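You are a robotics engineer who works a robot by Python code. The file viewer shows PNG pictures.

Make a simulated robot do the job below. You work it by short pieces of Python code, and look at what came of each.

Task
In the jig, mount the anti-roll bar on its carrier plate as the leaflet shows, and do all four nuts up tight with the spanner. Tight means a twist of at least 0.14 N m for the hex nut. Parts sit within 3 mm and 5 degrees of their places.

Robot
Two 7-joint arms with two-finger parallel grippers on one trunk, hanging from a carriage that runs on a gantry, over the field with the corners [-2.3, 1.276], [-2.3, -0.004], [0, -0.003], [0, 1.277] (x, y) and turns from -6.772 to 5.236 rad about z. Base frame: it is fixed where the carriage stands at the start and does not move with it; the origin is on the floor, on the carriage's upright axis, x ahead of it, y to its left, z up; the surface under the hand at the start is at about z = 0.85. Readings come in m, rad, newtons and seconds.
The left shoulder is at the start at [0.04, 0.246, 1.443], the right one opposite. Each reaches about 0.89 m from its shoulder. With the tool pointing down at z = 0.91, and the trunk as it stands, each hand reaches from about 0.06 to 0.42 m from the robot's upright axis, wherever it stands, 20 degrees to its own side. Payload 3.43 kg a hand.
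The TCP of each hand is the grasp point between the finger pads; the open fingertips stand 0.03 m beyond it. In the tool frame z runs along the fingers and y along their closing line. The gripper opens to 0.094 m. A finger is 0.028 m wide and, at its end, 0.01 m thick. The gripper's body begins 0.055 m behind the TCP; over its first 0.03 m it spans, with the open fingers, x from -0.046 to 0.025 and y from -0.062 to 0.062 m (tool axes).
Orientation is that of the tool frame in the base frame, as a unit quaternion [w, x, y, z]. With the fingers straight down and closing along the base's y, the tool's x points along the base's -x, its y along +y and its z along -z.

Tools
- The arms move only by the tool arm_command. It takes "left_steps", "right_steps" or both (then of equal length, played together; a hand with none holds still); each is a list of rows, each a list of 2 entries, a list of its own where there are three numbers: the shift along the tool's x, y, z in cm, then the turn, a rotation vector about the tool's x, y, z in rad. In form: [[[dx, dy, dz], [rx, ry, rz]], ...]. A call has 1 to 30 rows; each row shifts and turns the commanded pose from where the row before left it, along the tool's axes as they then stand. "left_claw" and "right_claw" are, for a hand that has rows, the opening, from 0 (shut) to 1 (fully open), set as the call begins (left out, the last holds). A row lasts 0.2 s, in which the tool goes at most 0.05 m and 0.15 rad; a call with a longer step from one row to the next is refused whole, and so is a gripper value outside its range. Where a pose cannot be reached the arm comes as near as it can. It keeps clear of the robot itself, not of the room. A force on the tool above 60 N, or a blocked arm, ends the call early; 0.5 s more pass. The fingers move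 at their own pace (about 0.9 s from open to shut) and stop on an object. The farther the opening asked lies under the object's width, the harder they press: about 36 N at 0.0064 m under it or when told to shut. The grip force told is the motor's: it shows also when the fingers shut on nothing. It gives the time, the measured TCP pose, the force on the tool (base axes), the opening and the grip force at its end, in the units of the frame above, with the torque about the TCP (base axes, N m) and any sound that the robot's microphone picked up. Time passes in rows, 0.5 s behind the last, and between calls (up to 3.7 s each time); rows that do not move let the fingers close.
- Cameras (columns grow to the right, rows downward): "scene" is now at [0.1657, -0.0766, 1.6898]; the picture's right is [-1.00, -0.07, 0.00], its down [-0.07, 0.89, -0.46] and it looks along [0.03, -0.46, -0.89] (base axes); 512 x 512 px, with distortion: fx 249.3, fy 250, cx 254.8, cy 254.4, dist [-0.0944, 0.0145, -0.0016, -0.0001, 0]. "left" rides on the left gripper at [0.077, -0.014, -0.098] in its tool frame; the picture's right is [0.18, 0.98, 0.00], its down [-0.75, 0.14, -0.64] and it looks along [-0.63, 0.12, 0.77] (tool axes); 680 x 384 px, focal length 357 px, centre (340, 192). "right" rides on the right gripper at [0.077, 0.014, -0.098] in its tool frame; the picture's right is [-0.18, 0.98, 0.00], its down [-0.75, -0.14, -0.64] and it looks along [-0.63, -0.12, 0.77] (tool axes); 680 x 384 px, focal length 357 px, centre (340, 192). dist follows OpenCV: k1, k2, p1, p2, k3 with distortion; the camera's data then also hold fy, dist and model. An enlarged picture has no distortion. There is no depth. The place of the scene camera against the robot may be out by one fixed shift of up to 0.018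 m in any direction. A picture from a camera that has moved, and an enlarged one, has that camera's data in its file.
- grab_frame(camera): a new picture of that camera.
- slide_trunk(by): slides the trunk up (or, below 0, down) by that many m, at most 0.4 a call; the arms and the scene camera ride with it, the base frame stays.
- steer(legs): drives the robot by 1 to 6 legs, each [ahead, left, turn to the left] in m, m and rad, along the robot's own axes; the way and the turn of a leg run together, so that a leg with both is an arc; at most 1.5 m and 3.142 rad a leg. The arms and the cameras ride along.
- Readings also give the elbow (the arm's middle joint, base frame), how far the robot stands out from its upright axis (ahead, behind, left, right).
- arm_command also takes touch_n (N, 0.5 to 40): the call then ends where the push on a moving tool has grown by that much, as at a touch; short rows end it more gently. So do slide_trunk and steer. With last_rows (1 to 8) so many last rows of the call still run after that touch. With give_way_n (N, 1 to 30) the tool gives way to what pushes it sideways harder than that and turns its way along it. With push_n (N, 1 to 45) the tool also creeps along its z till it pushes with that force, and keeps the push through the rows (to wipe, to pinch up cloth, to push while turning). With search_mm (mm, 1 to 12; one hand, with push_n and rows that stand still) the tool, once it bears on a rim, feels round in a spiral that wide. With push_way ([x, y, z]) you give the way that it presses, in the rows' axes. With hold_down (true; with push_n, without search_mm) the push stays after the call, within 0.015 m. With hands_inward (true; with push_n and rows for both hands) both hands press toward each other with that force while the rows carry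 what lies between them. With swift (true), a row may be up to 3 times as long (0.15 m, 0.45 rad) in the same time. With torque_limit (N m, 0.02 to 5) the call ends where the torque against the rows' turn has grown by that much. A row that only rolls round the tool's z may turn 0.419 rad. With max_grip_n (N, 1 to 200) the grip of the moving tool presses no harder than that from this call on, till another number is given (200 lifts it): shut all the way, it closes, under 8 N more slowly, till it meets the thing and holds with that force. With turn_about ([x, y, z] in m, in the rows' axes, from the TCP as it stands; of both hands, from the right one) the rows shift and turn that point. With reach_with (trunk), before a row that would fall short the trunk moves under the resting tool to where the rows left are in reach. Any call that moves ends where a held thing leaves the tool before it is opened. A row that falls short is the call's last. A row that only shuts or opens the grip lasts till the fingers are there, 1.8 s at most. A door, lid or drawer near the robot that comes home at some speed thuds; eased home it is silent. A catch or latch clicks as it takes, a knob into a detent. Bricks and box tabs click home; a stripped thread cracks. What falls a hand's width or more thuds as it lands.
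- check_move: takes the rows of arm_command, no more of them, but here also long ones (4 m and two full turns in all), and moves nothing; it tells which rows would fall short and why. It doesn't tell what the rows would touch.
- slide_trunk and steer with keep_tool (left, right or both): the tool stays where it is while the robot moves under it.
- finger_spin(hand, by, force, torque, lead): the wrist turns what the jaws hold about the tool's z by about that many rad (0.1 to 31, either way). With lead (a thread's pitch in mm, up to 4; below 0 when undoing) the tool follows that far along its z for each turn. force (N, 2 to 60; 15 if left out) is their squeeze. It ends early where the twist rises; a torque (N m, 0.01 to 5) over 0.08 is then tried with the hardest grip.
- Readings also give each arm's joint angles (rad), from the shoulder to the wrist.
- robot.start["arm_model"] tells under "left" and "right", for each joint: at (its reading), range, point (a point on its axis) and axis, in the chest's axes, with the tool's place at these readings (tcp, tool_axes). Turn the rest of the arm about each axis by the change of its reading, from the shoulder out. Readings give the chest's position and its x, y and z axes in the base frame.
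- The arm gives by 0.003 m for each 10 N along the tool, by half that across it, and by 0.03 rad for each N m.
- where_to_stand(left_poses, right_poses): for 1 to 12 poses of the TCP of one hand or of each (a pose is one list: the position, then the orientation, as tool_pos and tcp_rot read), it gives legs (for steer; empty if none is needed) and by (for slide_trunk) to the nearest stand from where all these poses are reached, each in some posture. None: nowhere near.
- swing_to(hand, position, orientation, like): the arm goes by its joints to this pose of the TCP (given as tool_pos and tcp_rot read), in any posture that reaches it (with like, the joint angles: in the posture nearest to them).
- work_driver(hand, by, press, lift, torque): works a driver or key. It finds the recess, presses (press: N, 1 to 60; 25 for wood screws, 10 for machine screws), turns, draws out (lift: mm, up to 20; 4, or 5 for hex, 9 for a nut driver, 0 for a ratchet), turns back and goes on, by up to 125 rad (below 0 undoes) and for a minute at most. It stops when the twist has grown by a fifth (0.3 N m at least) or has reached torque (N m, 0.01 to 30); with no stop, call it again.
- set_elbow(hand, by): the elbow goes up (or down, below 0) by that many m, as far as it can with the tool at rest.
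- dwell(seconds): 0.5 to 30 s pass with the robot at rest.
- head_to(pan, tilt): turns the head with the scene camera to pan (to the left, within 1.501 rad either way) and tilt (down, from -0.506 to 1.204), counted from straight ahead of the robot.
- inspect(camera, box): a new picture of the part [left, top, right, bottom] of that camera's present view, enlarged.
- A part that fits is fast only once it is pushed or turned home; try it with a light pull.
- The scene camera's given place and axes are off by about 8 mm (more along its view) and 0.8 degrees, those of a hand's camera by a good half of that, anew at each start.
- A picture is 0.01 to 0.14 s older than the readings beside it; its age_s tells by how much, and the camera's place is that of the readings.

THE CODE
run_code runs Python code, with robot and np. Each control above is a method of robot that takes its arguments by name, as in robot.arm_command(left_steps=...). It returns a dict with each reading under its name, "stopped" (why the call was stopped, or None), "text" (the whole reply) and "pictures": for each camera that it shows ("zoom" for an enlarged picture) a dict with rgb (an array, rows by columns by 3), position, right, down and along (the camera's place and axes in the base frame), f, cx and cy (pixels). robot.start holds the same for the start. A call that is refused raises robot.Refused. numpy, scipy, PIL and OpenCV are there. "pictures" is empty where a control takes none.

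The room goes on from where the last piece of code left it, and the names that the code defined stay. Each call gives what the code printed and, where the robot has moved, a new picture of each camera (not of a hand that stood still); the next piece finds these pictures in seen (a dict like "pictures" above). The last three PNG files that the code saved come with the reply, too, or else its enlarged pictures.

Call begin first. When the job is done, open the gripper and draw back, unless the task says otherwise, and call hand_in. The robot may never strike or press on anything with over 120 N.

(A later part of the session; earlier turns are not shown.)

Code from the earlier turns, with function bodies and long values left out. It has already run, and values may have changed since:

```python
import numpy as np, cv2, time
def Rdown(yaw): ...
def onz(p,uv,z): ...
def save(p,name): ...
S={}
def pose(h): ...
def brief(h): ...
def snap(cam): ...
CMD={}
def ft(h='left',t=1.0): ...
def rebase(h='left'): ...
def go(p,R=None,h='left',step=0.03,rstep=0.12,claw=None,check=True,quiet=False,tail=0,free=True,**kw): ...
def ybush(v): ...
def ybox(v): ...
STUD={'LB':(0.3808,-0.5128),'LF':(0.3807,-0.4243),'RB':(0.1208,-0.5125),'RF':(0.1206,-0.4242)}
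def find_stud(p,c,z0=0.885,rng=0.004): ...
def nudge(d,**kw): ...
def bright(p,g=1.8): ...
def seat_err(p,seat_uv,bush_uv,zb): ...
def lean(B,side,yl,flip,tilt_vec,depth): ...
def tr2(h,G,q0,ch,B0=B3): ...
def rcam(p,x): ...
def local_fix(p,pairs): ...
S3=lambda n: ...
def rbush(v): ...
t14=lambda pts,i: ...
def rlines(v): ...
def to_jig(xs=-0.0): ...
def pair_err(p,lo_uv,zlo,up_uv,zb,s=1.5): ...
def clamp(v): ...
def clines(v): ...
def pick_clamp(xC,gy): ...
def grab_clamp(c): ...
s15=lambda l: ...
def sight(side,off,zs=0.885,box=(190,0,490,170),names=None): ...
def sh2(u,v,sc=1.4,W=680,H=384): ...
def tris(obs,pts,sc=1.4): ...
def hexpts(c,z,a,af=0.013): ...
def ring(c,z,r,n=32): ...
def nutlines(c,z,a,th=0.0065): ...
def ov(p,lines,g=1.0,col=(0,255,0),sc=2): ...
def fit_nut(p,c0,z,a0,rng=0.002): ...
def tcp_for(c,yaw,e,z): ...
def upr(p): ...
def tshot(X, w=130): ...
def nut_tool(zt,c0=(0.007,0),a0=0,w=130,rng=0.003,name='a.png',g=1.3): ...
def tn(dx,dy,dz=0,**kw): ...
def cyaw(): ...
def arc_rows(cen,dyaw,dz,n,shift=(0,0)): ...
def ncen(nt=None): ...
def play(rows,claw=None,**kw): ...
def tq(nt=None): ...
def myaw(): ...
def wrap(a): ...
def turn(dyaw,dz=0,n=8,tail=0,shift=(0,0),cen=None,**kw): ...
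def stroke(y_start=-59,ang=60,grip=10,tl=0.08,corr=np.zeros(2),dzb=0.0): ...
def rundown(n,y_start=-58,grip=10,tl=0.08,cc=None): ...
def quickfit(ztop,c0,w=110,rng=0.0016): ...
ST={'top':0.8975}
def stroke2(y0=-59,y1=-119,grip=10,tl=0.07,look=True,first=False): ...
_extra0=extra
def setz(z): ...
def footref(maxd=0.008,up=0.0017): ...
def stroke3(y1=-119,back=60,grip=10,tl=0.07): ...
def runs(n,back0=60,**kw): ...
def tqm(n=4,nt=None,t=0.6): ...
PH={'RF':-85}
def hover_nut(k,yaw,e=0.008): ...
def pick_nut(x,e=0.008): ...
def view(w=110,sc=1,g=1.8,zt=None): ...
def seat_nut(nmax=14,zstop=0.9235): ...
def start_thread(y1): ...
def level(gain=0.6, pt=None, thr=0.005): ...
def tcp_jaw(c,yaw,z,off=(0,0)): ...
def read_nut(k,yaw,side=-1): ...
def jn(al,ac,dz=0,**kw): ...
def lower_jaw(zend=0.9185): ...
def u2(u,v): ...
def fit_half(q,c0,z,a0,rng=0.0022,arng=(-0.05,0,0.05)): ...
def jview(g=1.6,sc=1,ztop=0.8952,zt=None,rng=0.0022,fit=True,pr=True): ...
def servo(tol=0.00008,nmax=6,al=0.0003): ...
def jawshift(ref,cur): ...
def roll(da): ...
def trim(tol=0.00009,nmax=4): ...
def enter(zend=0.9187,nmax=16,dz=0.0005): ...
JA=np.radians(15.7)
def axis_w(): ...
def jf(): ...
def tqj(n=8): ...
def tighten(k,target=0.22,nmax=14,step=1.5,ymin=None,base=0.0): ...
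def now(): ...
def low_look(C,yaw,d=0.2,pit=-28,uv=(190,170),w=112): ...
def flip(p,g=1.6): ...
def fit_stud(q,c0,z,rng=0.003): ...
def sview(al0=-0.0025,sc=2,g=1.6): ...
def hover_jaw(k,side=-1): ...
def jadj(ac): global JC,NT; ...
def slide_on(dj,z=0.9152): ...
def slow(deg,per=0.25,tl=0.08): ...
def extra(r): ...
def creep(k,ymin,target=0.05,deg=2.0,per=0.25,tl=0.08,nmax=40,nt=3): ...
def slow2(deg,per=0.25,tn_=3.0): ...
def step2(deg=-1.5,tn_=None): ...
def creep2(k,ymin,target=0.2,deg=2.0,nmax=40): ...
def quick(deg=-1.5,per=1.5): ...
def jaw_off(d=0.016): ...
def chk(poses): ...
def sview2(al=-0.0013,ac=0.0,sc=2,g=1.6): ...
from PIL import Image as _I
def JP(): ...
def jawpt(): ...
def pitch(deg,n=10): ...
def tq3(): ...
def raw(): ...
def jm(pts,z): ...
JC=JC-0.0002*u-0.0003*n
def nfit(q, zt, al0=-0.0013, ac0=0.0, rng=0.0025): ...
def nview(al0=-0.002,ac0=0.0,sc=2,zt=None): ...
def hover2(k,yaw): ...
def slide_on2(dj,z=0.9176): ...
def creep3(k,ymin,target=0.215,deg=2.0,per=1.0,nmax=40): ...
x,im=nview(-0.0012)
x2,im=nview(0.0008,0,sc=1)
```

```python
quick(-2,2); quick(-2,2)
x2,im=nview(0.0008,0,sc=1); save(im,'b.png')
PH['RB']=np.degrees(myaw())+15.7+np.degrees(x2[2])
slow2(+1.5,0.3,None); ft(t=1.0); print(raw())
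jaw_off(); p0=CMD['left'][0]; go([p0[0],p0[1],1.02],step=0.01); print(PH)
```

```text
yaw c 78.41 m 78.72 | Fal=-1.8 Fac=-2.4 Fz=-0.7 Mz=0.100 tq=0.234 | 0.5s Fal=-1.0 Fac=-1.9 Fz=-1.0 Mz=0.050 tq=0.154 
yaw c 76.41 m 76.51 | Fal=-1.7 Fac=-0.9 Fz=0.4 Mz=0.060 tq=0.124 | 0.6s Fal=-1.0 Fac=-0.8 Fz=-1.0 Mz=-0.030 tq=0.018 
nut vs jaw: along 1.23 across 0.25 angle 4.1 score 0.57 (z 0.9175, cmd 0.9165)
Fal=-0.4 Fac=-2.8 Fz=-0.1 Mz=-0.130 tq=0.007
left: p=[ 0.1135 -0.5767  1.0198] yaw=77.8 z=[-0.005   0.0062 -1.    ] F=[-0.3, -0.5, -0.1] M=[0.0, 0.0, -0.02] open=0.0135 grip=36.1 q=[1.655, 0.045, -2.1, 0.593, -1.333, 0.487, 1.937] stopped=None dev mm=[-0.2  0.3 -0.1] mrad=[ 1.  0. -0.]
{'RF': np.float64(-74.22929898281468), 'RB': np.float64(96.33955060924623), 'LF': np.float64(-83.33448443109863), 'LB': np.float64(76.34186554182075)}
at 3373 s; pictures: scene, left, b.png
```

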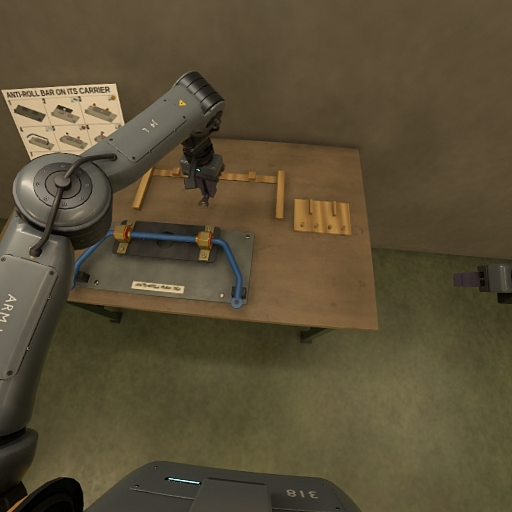

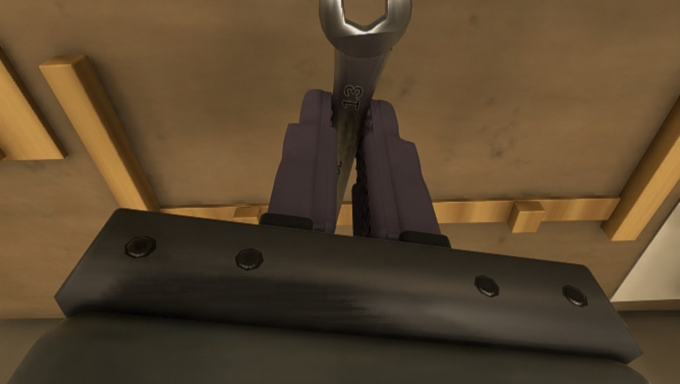

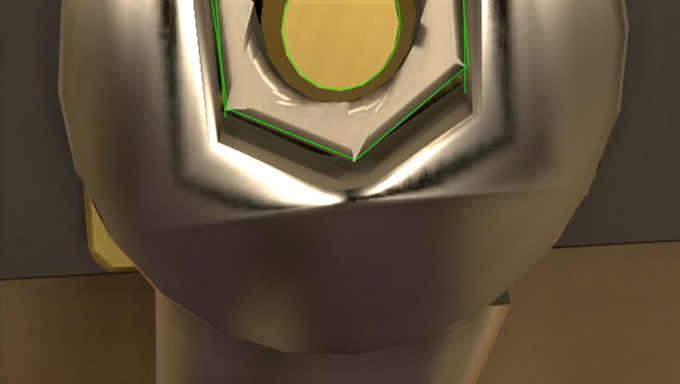

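```python
print([k for k in S.keys() if not k.startswith(('left','right','stopped in'))])
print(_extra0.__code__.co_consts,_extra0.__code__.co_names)
x=hover2('RB',PH['RB']-15.7); print(brief('left'))
```

```text
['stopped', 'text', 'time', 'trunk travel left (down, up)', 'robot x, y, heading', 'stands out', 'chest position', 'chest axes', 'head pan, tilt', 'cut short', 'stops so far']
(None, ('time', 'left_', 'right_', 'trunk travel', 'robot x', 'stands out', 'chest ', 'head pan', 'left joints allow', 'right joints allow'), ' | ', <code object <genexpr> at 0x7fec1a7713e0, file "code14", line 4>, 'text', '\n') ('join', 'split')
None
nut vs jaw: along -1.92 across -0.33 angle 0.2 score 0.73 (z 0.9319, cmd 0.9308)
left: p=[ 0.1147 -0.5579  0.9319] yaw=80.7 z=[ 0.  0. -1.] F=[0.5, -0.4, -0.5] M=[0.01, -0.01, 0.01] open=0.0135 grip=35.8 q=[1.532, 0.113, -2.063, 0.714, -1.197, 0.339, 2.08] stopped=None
at 3377 s; pictures: scene, left, b.png
```

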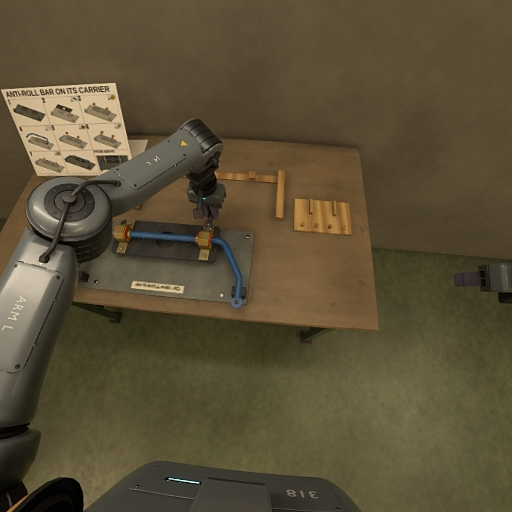

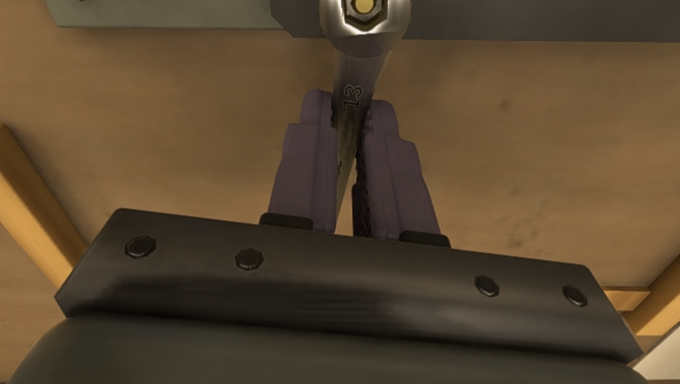

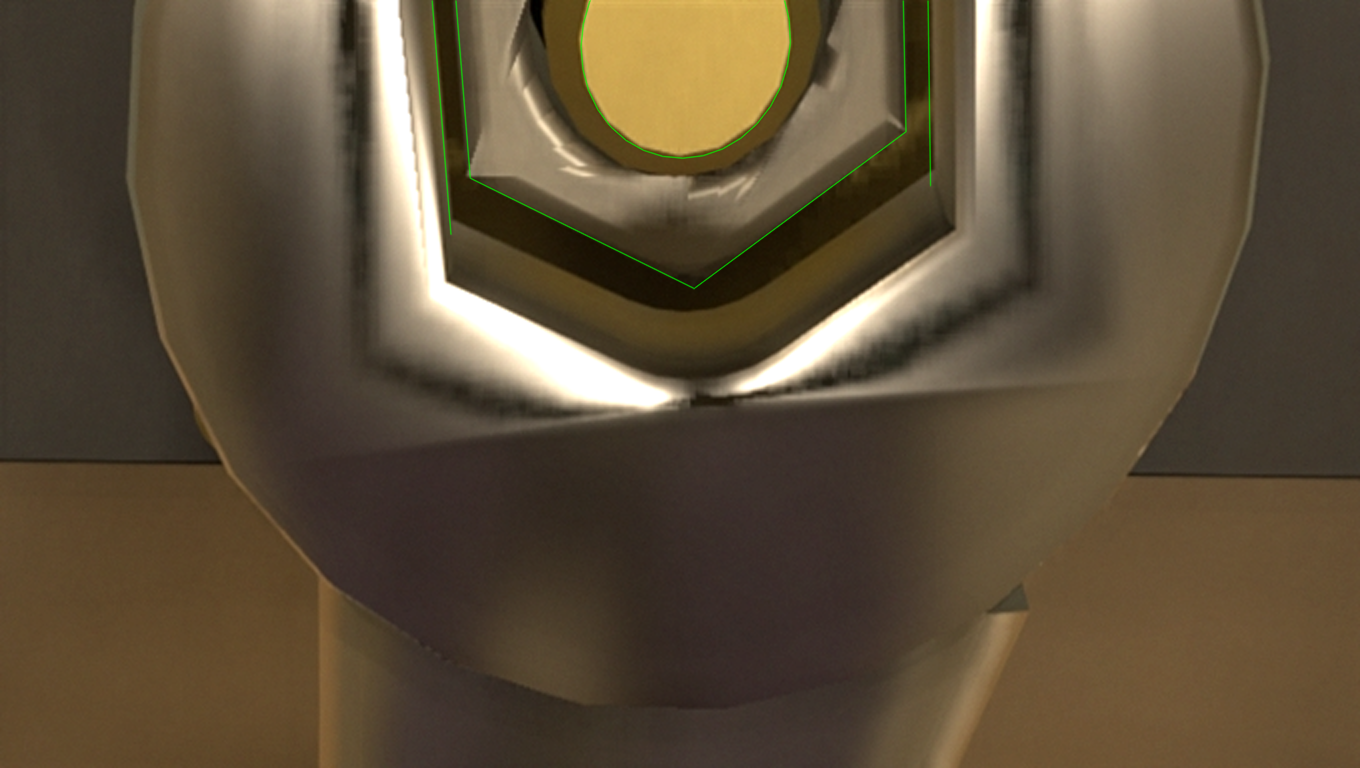

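```python
ok=slide_on2((x[0],x[1]),z=0.9175); print(ok,brief('left'))
if ok:
    x2,im=nview(0.0008,0,sc=1); save(im,'a.png')
    for i in range(4):
        v=quick(-2,2)
        if v>0.33: break
    x2,im=nview(0.0008,0,sc=1); save(im,'b.png')
```

```text
z 0.9197 cmd 0.9195
z 0.9182 cmd 0.9180
z 0.9179 cmd 0.9175
advanced 14.3 mm z 0.9175 [-0.5 -0.9 -1.2] stop
True left: p=[ 0.1156 -0.5611  0.9175] yaw=81.0 z=[ 0.0013 -0.0015 -1.    ] F=[1.0, -0.4, -1.2] M=[0.02, -0.01, 0.0] open=0.0135 grip=36.1 q=[1.496, 0.08, -2.066, 0.634, -1.194, 0.347, 2.049] stopped=None
nut vs jaw: along 1.43 across -0.23 angle 0.6 score 0.63 (z 0.9175, cmd 0.9175)
yaw c 78.66 m 78.97 | Fal=-2.0 Fac=1.2 Fz=-0.7 Mz=0.010 tq=-0.023 | 0.5s Fal=-1.7 Fac=1.7 Fz=-0.3 Mz=0.060 tq=-0.004 
yaw c 76.66 m 77.09 | Fal=0.3 Fac=-1.5 Fz=-0.8 Mz=0.140 tq=0.209 | 0.5s Fal=1.0 Fac=0.1 Fz=-0.1 Mz=0.100 tq=0.086 
yaw c 74.66 m 74.63 | Fal=-1.4 Fac=-1.1 Fz=-1.3 Mz=0.110 tq=0.178 | 0.5s Fal=0.2 Fac=-1.7 Fz=-2.3 Mz=-0.040 tq=0.039 
yaw c 72.66 m 72.50 | Fal=-1.7 Fac=-1.6 Fz=-2.8 Mz=0.150 tq=0.247 | 0.5s Fal=-1.0 Fac=-1.3 Fz=-0.6 Mz=0.000 tq=0.074 
nut vs jaw: along 1.20 across 0.20 angle 2.8 score 0.65 (z 0.9183, cmd 0.9175)
at 3395 s; pictures: scene, left, a.png, b.png
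```

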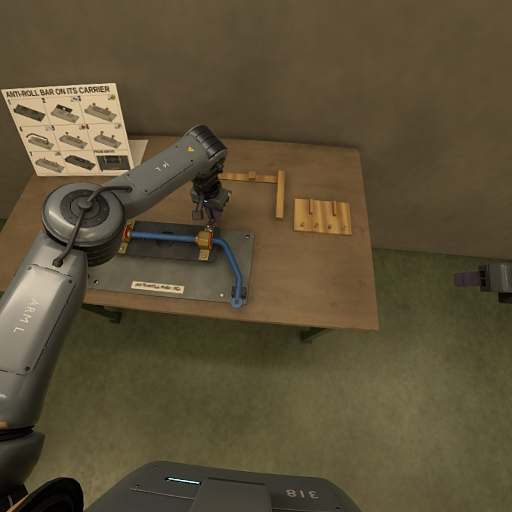

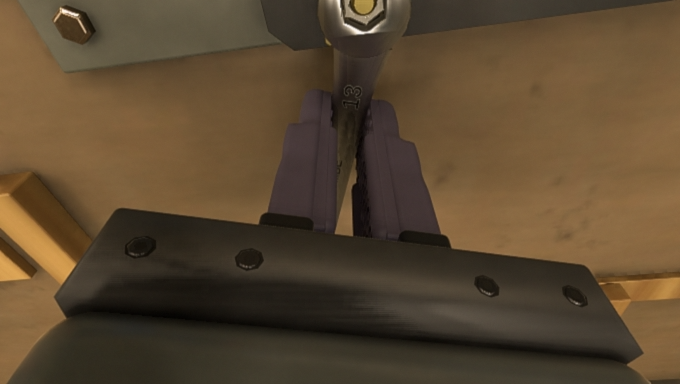

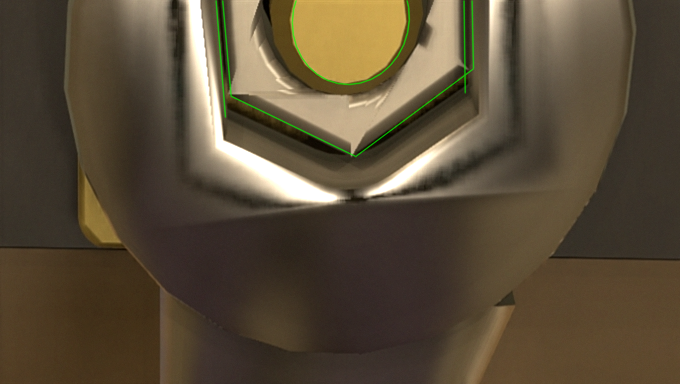

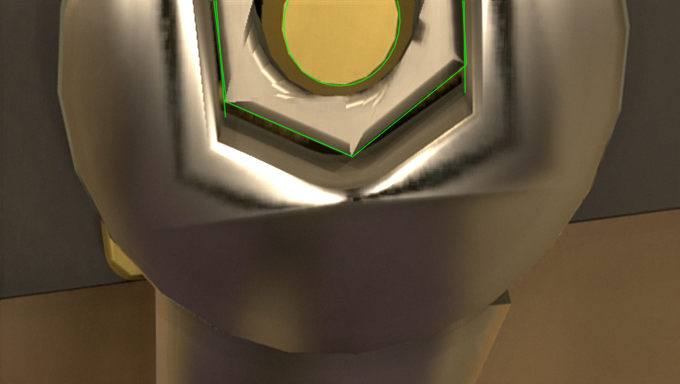

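```python
PH['RB']=np.degrees(myaw())+15.7+np.degrees(x2[2])
slow2(+1.5,0.3,None); ft(t=1.0); print(raw())
jaw_off(); p0=CMD['left'][0]; go([p0[0],p0[1],1.02],step=0.01,quiet=True)
go((0.17,-0.40,1.02),Rdown(np.radians(-5)),step=0.02,rstep=0.07,quiet=True)
go((0.15,-0.33,1.02),Rdown(np.radians(-90)),step=0.02,rstep=0.07); print(S['left_elbow'])
to_jig(-0.05); ft(t=1.5); rebase('left')
go(tcp_jaw(STUD['RF'],-90,1.015),Rdown(np.radians(-90)),step=0.015,quiet=True)
x=hover2('RF',PH['RF']-15.7); print(brief('left'),S['left_elbow'])
```

```text
Fal=-0.8 Fac=-0.5 Fz=-0.9 Mz=-0.030 tq=0.003
left: p=[ 0.148  -0.3294  1.0195] yaw=-90.3 z=[-0.0085 -0.0028 -1.    ] F=[0.3, -0.9, -0.6] M=[-0.04, -0.01, 0.02] open=0.0135 grip=35.9 q=[1.993, 0.661, -2.197, 2.098, -1.094, 0.112, -0.222] stopped=None dev mm=[-1.5  0.4 -0.2] mrad=[-2.  7. -6.]
[0.3874, -0.2222, 1.4124]
stand [-0.0514, 0.0004, -1.569] [-0.05, 0.0031, 1.3121]
None
nut vs jaw: along -1.62 across 0.33 angle 0.0 score 0.64 (z 0.9294, cmd 0.9301)
left: p=[ 0.1171 -0.3779  0.9294] yaw=-90.0 z=[ 0.0014 -0.0014 -1.    ] F=[0.2, 0.0, -1.1] M=[0.0, -0.02, -0.03] open=0.0135 grip=36.1 q=[1.73, 0.56, -2.189, 2.058, -1.037, -0.12, -0.154] stopped=None [0.3592, -0.3343, 1.3454]
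at 3424 s; pictures: scene, right, left, b.png
```

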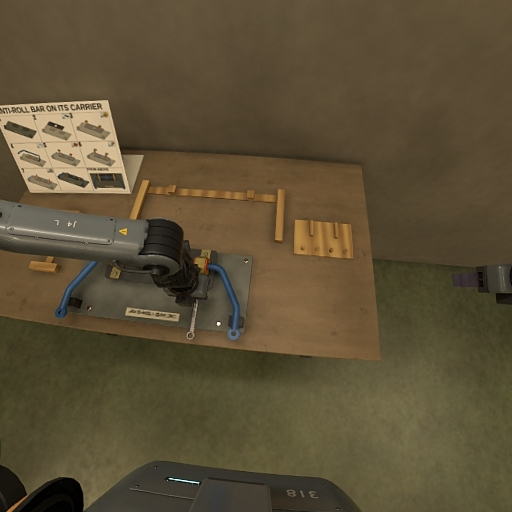

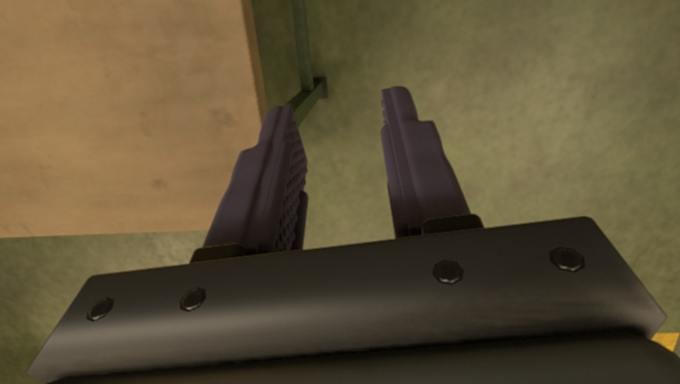

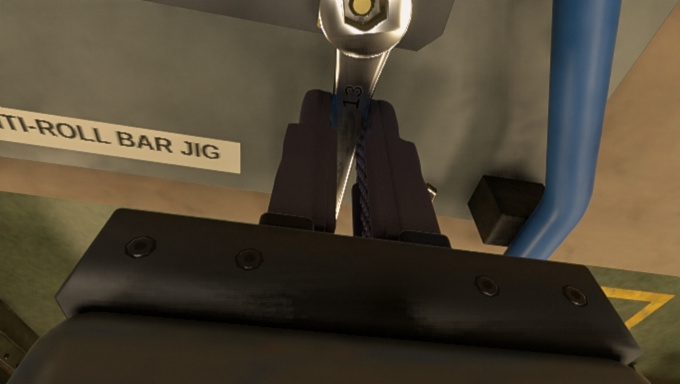

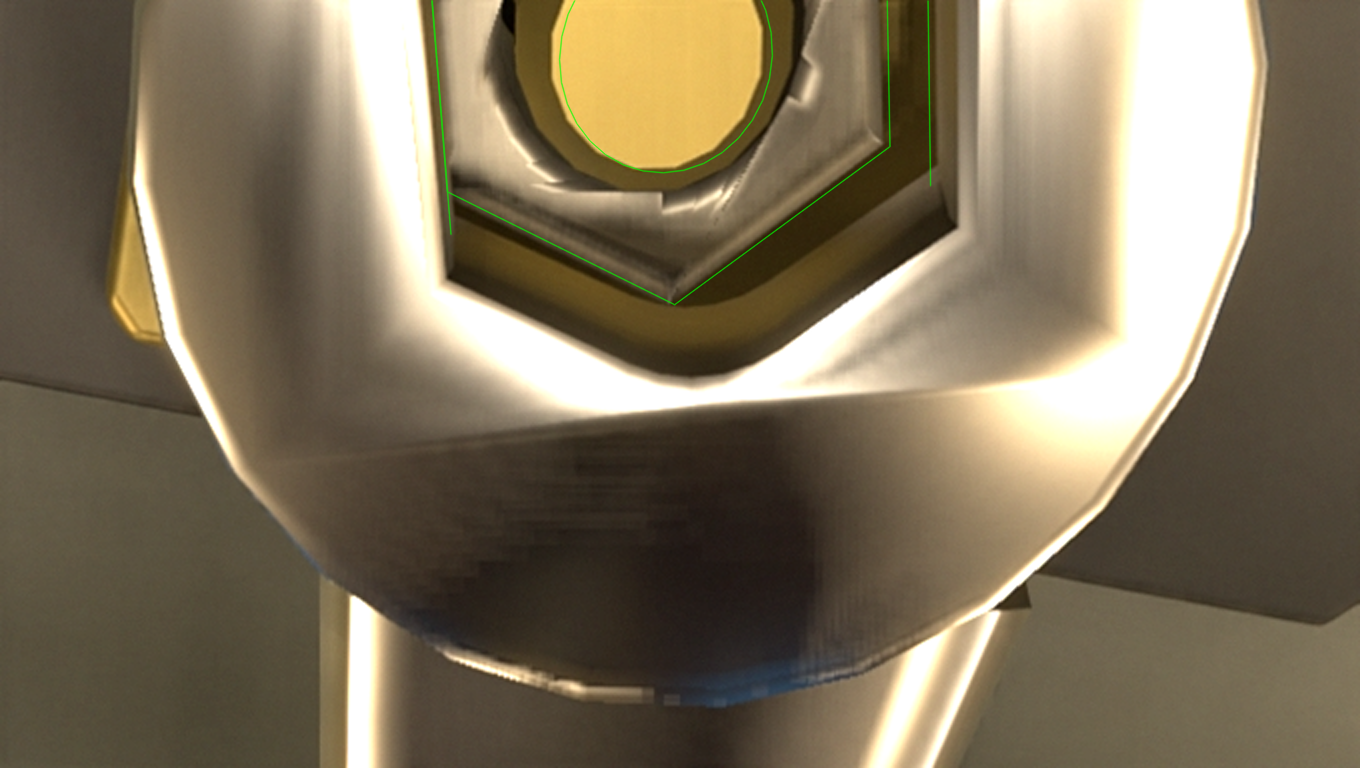

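```python
jadj(-0.00015)
ok=slide_on2((x[0],0.0007),z=0.9175); print(ok,brief('left'))
if ok:
    x2,im=nview(0.0008,0,sc=1); save(im,'a.png')
    for i in range(5):
        v=quick(-2,2)
        if v>0.33: break
    x2,im=nview(0.0008,0,sc=1); save(im,'b.png')
```

```text
z 0.9188 cmd 0.9195
z 0.9166 cmd 0.9186
z 0.9174 cmd 0.9192
advanced 9.5 mm z 0.9198 [ 0.4 -0.3 -0.6] stop
advanced 16.0 mm z 0.9190 [-0.9 -0.5 -0.5] 
True left: p=[ 0.1179 -0.3751  0.919 ] yaw=-90.1 z=[ 0.0071 -0.0014 -1.    ] F=[-0.7, 0.7, -0.5] M=[-0.02, 0.0, -0.06] open=0.0135 grip=36.0 q=[1.698, 0.555, -2.189, 2.046, -1.035, -0.143, -0.162] stopped=None
nut vs jaw: along 1.13 across -0.28 angle 3.9 score 0.66 (z 0.9190, cmd 0.9192)
yaw c -91.96 m -92.11 | Fal=-0.7 Fac=-0.3 Fz=-0.3 Mz=-0.050 tq=-0.026 | 0.6s Fal=0.2 Fac=-0.3 Fz=0.7 Mz=0.000 tq=0.010 
yaw c -93.96 m -93.81 | Fal=-0.4 Fac=-0.7 Fz=-2.0 Mz=-0.020 tq=0.020 | 0.5s Fal=0.1 Fac=0.2 Fz=0.2 Mz=0.030 tq=0.020 
yaw c -95.96 m -95.91 | Fal=-1.2 Fac=-0.4 Fz=0.5 Mz=-0.080 tq=-0.047 | 0.5s Fal=-2.5 Fac=-0.5 Fz=-0.2 Mz=-0.050 tq=0.002 
yaw c -97.96 m -98.03 | Fal=-0.6 Fac=0.3 Fz=0.0 Mz=-0.010 tq=-0.017 | 0.5s Fal=-0.4 Fac=0.5 Fz=-0.8 Mz=0.000 tq=-0.017 
yaw c -99.96 m -99.90 | Fal=0.2 Fac=0.1 Fz=-0.4 Mz=-0.030 tq=-0.036 | 0.5s Fal=0.7 Fac=0.5 Fz=-0.9 Mz=0.010 tq=-0.023 
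nut vs jaw: along 0.72 across -0.40 angle 9.6 score 0.65 (z 0.9189, cmd 0.9192)
at 3446 s; pictures: scene, left, a.png, b.png
```

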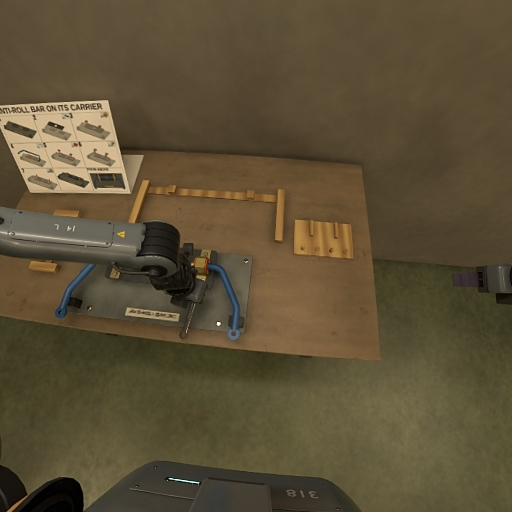

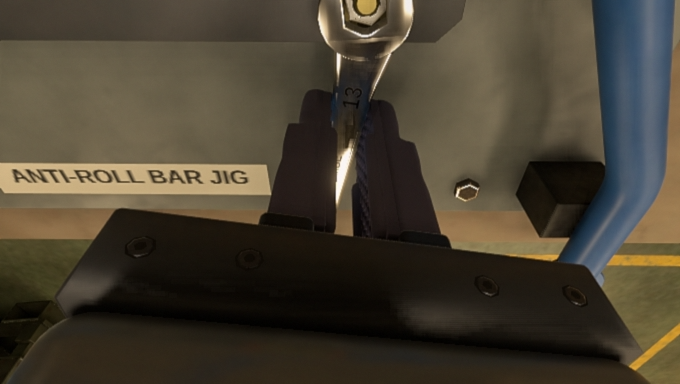

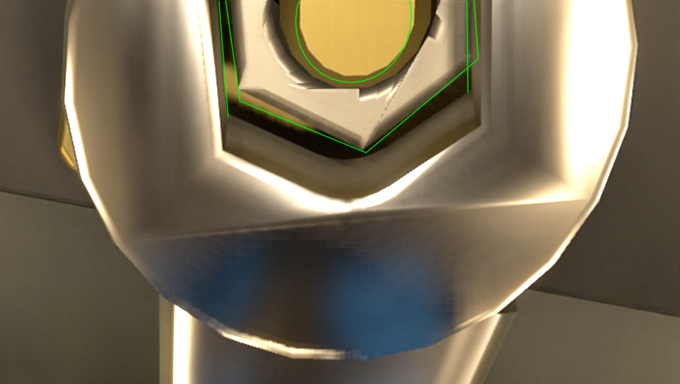

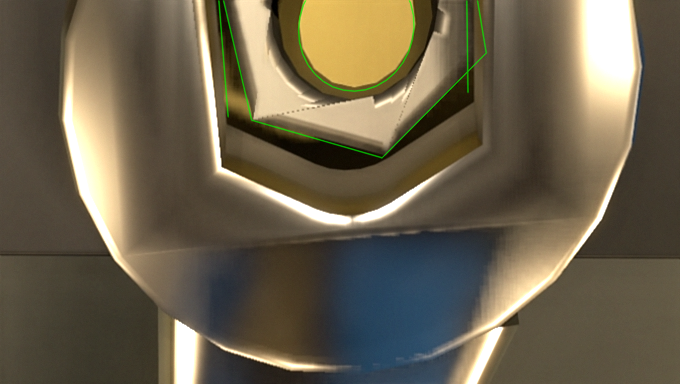

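```python
tn(0,0,0.004,step=0.001,quiet=True); tn(0,0,0.02,step=0.004,quiet=True); rebase('left')
HB=-0.0238
x=hover2('RF',PH['RF']-15.7); print(brief('left'))
```

```text
None
nut vs jaw: along -1.43 across 0.07 angle 1.4 score 0.77 (z 0.9303, cmd 0.9304)
left: p=[ 0.1186 -0.3776  0.9303] yaw=-90.2 z=[ 0.0028 -0.0028 -1.    ] F=[0.6, -1.5, -1.3] M=[0.0, 0.0, 0.02] open=0.0135 grip=35.7 q=[1.702, 0.583, -2.14, 2.061, -1.08, -0.131, -0.166] stopped=None
at 3452 s; pictures: scene, left, b.png
```

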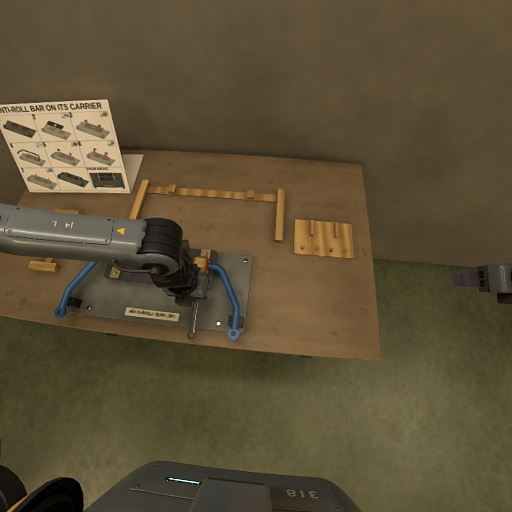

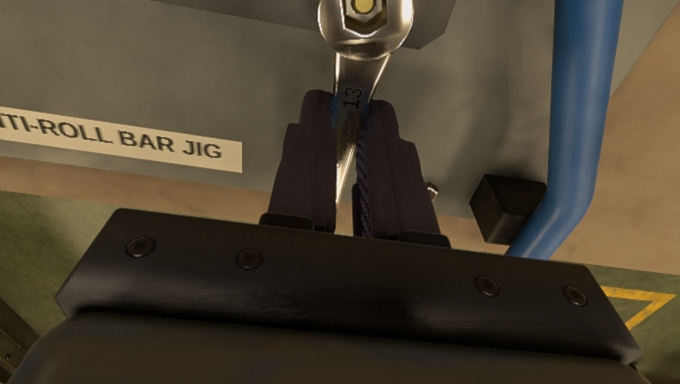

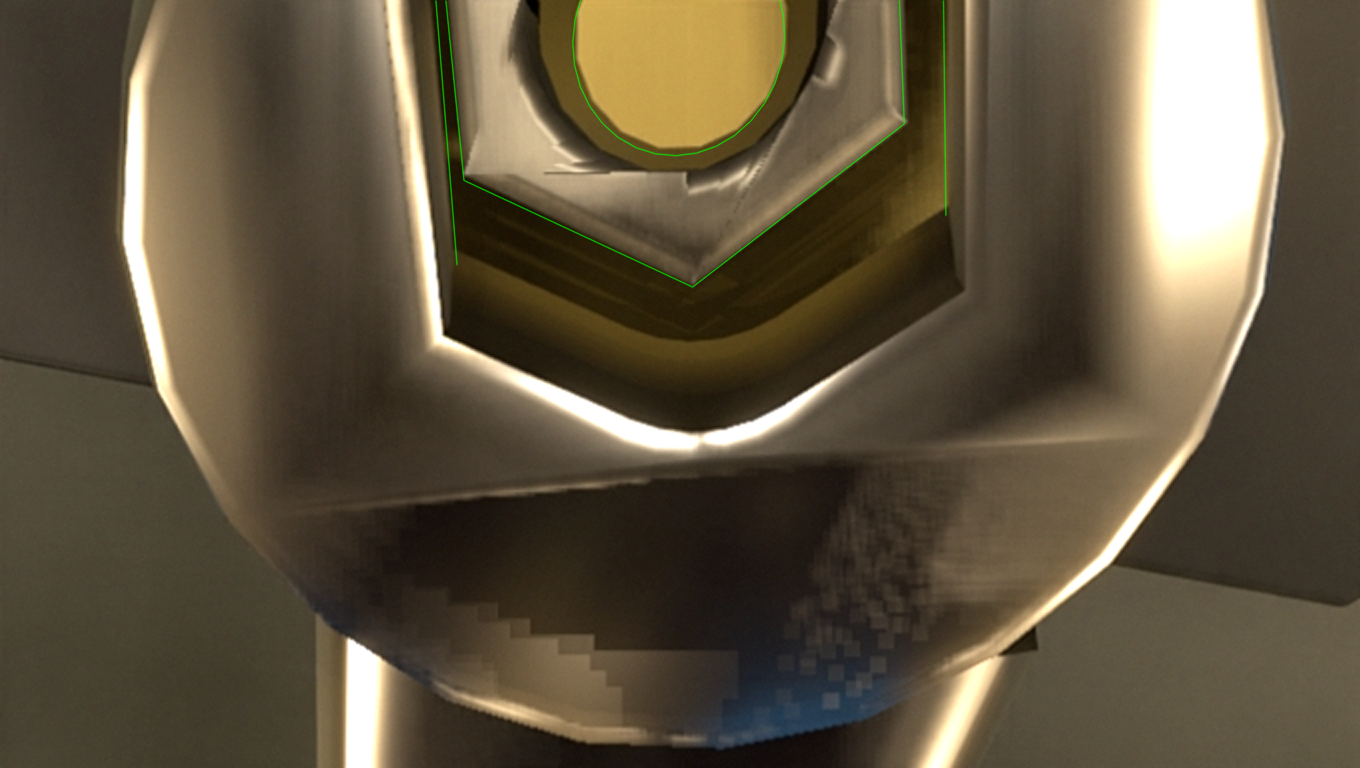

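```python
p0=CMD['left'][0]; go([p0[0],p0[1],0.98],step=0.008,quiet=True)
go((0.27,-0.352,0.98),Rdown(np.radians(-15)),step=0.012,rstep=0.06,quiet=True)
r=go((0.27,-0.352,0.925),step=0.006,touch_n=3,tail=1)
_I.fromarray(snap('left')['rgb']).save('b.png')
r=robot.inspect(camera='scene',box=[80,240,220,380]); _I.fromarray(r['pictures']['zoom']['rgb']).resize((768,768),_I.BICUBIC).save('a.png')
```

```text
left: p=[ 0.2709 -0.3508  0.9241] yaw=-15.3 z=[-0.0015  0.0042 -1.    ] F=[-0.1, 0.2, -0.8] M=[-0.04, 0.01, 0.01] open=0.0135 grip=36.3 q=[1.698, 1.091, -2.159, 2.131, -1.133, -0.192, 0.709] stopped=None dev mm=[ 0.7  1.  -0.7] mrad=[ 3.  0. -5.]
at 3461 s; pictures: scene, left, b.png, a.png
```

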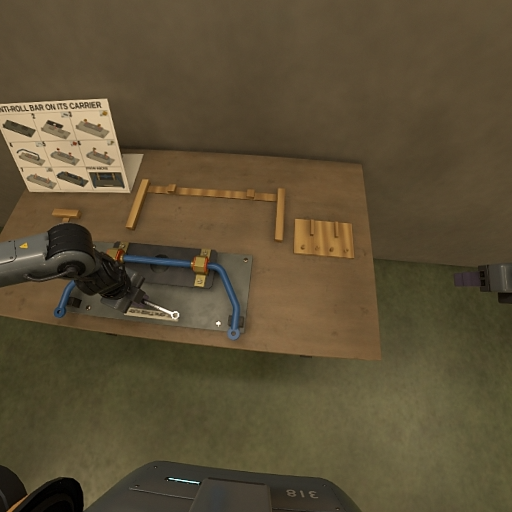

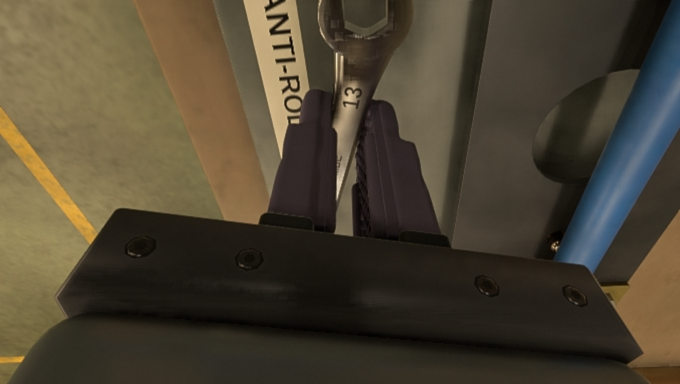

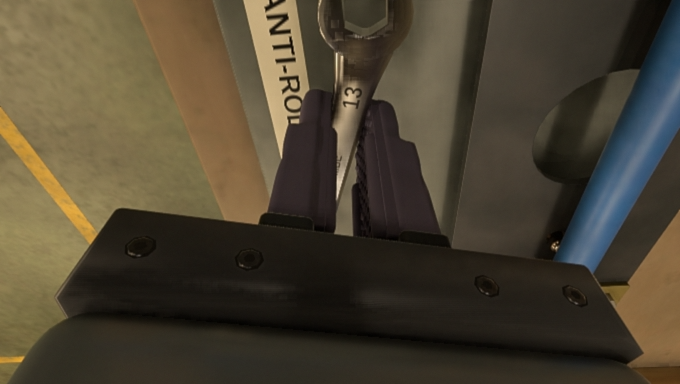

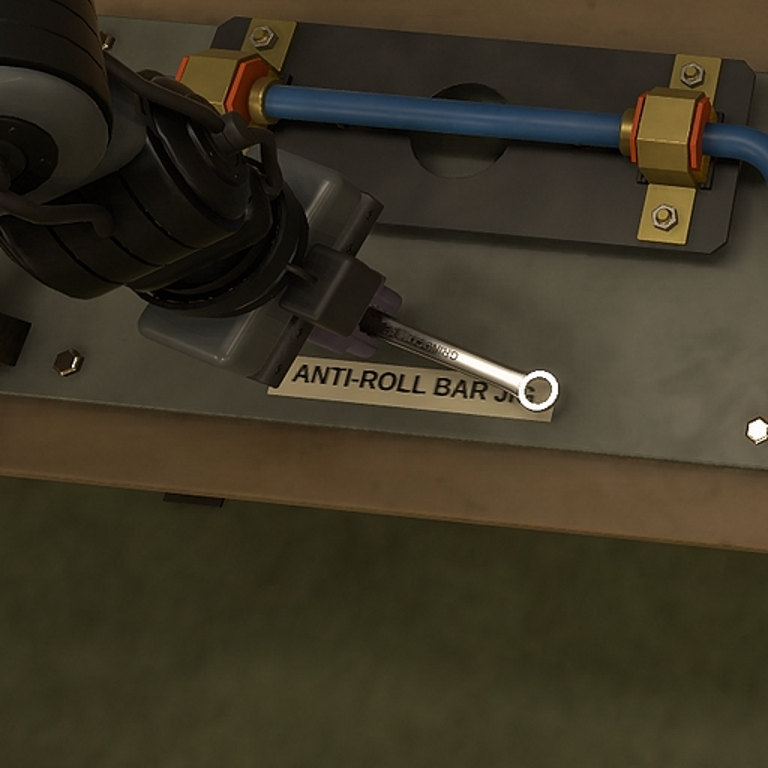

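```python
for z in (0.905,0.896,0.892):
    r=go((0.27,-0.352,z),step=0.0015,touch_n=4,tail=1,quiet=True); ft(t=0.5)
    print(z,pose('left')[0].round(4),S['left_mean force'],S['left_moment'],r['stopped'])
    if r['stopped']: break
go((0.27,-0.352,0.92),step=0.003,quiet=True); go((0.27,-0.352,0.975),step=0.008,quiet=True)
go(tcp_jaw(STUD['RF'],-89,0.975),Rdown(np.radians(-89)),step=0.012,rstep=0.06,quiet=True)
HB=-0.0255
x=hover2('RF',-89.0); print(brief('left'))
```

```text
0.905 [ 0.2696 -0.3505  0.9048] [0.7, -0.07, 0.46] [0.01, 0.08, 0.0] None
0.896 [ 0.2706 -0.3514  0.8969] [-0.27, 0.01, -0.08] [0.0, 0.03, 0.02] None
0.892 [ 0.2717 -0.3504  0.8932] [-0.23, -0.39, 0.14] [0.02, 0.05, 0.01] None
None
nut vs jaw: along -3.23 across -0.35 angle 2.5 score 0.40 (z 0.9311, cmd 0.9306)
left: p=[ 0.1184 -0.3791  0.9311] yaw=-89.2 z=[ 0.0028 -0.0028 -1.    ] F=[-0.5, 0.2, -1.0] M=[-0.01, -0.02, 0.02] open=0.0135 grip=35.8 q=[1.674, 0.607, -2.077, 2.061, -1.136, -0.133, -0.159] stopped=None
at 3481 s; pictures: scene, left, b.png
```

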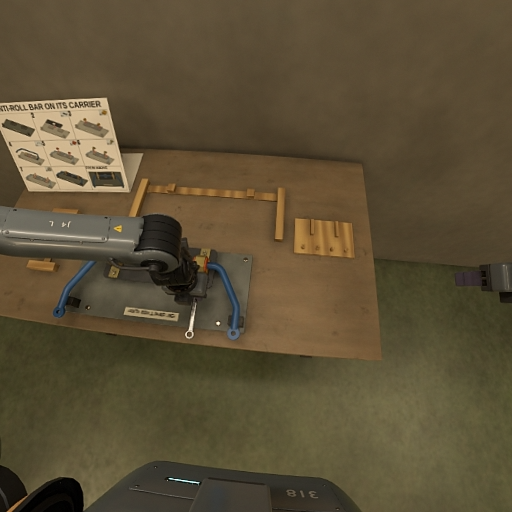

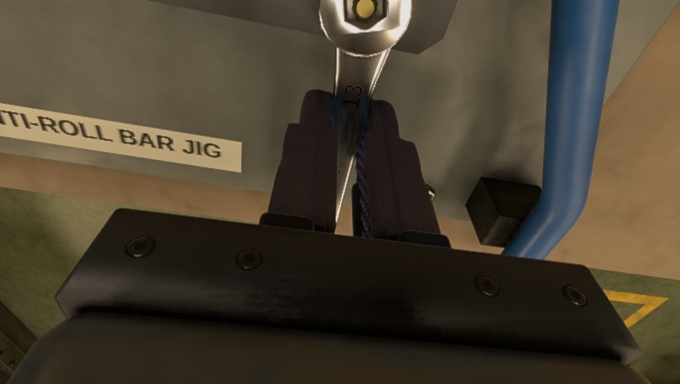

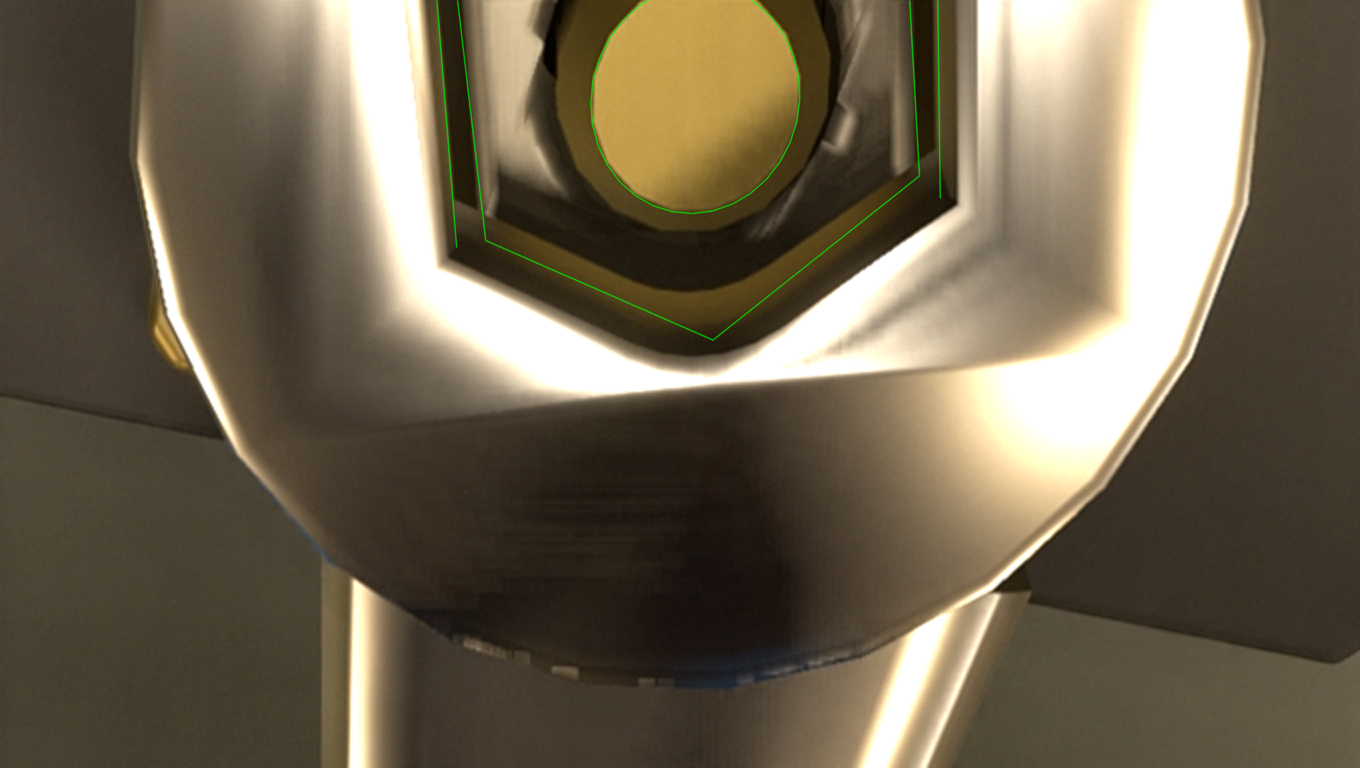

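```python
q=ST['jq']; u=np.array([np.cos(JA),np.sin(JA)]); n=np.array([-u[1],u[0]])
jm([(453,198),(938,150),(690,292)],HB)
A=[onz(q,(a/2,b/2),HB)[:2]-JC for a,b in [(453,198),(938,150)]]; m=np.mean(A,0)
JC=JC+u*(m@u+0.0043)+n*(m@n); NT=JC.copy(); print(JC)
jn(-0.0028,-0.0003,quiet=True,tail=1); ft(t=0.5)
x,im=nview(-0.0015); save(im,'b.png')
```

```text
(453, 198) al -3.35 ac 6.67
(938, 150) al -3.39 ac -6.68
(690, 292) al -6.41 ac 0.27
[0.0499 0.0022]
nut vs jaw: along -0.89 across -0.88 angle 1.9 score 0.73 (z 0.9306, cmd 0.9306)
at 3482 s; pictures: scene, left, b.png
```

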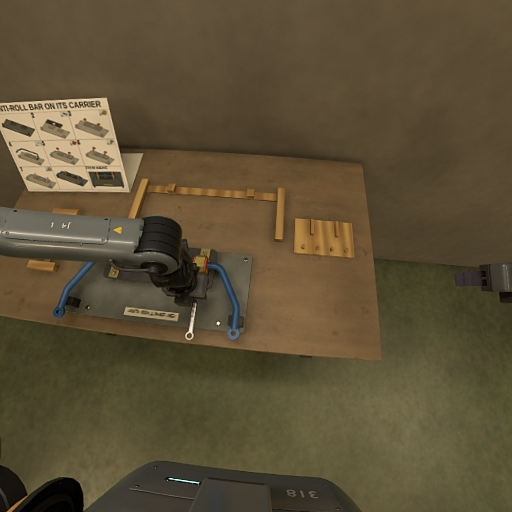

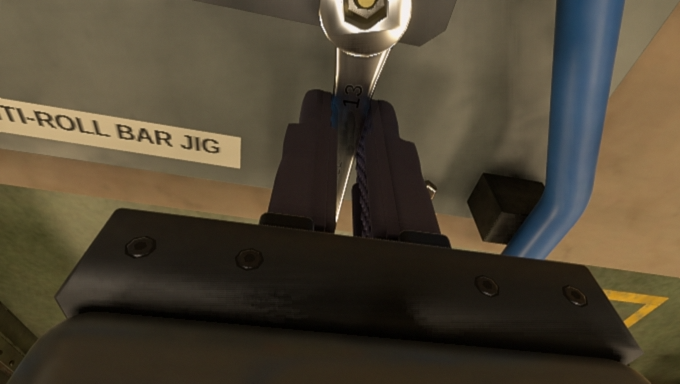

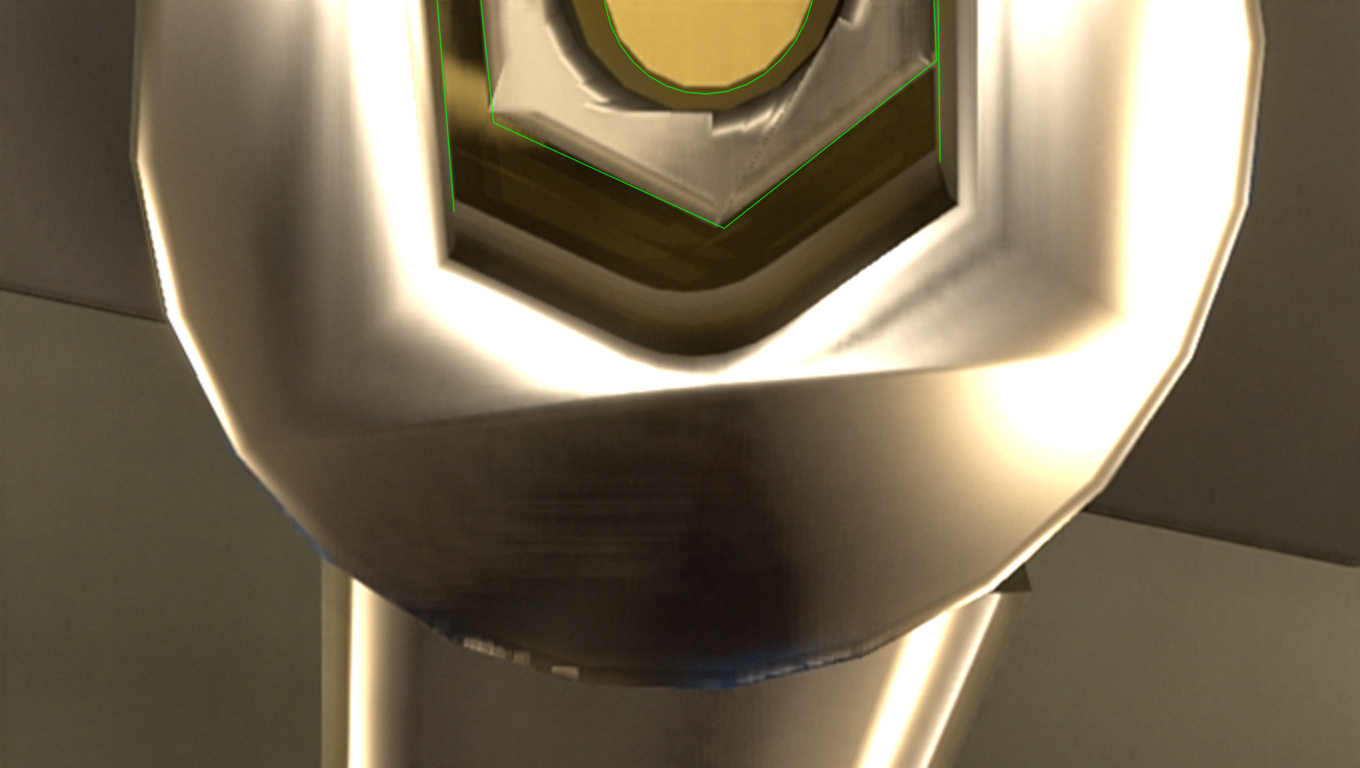

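```python
turn(np.radians(1.3),n=2,cen=ncen(JC)); jn(0.0003,-0.0007,quiet=True,tail=1); ft(t=0.5)
x,im=nview(-0.0012); save(im,'b.png')
if abs(x[1])<0.001 and abs(x[2])<0.04:
    ok=slide_on2((x[0],x[1]),z=0.9155); print(ok,brief('left'))
    x2,im=nview(0.0005,0,sc=2); save(im,'a.png')
```

```text
nut vs jaw: along -0.70 across -0.40 angle 0.6 score 0.74 (z 0.9301, cmd 0.9306)
z 0.9186 cmd 0.9175
z 0.9170 cmd 0.9160
z 0.9151 cmd 0.9150
advanced 2.2 mm z 0.9168 [-0.2 -0.  -0.9] stop
advanced 15.0 mm z 0.9161 [-0.1 -0.9 -1.5] stop
True left: p=[ 0.1168 -0.3757  0.9161] yaw=-88.1 z=[ 0.0029 -0.0028 -1.    ] F=[-0.9, -0.2, -1.5] M=[-0.01, 0.07, -0.14] open=0.0135 grip=36.2 q=[1.649, 0.59, -2.107, 2.047, -1.101, -0.161, -0.14] stopped=None
nut vs jaw: along 0.88 across -0.15 angle -3.3 score 0.57 (z 0.9161, cmd 0.9150)
at 3500 s; pictures: scene, left, b.png, a.png
```

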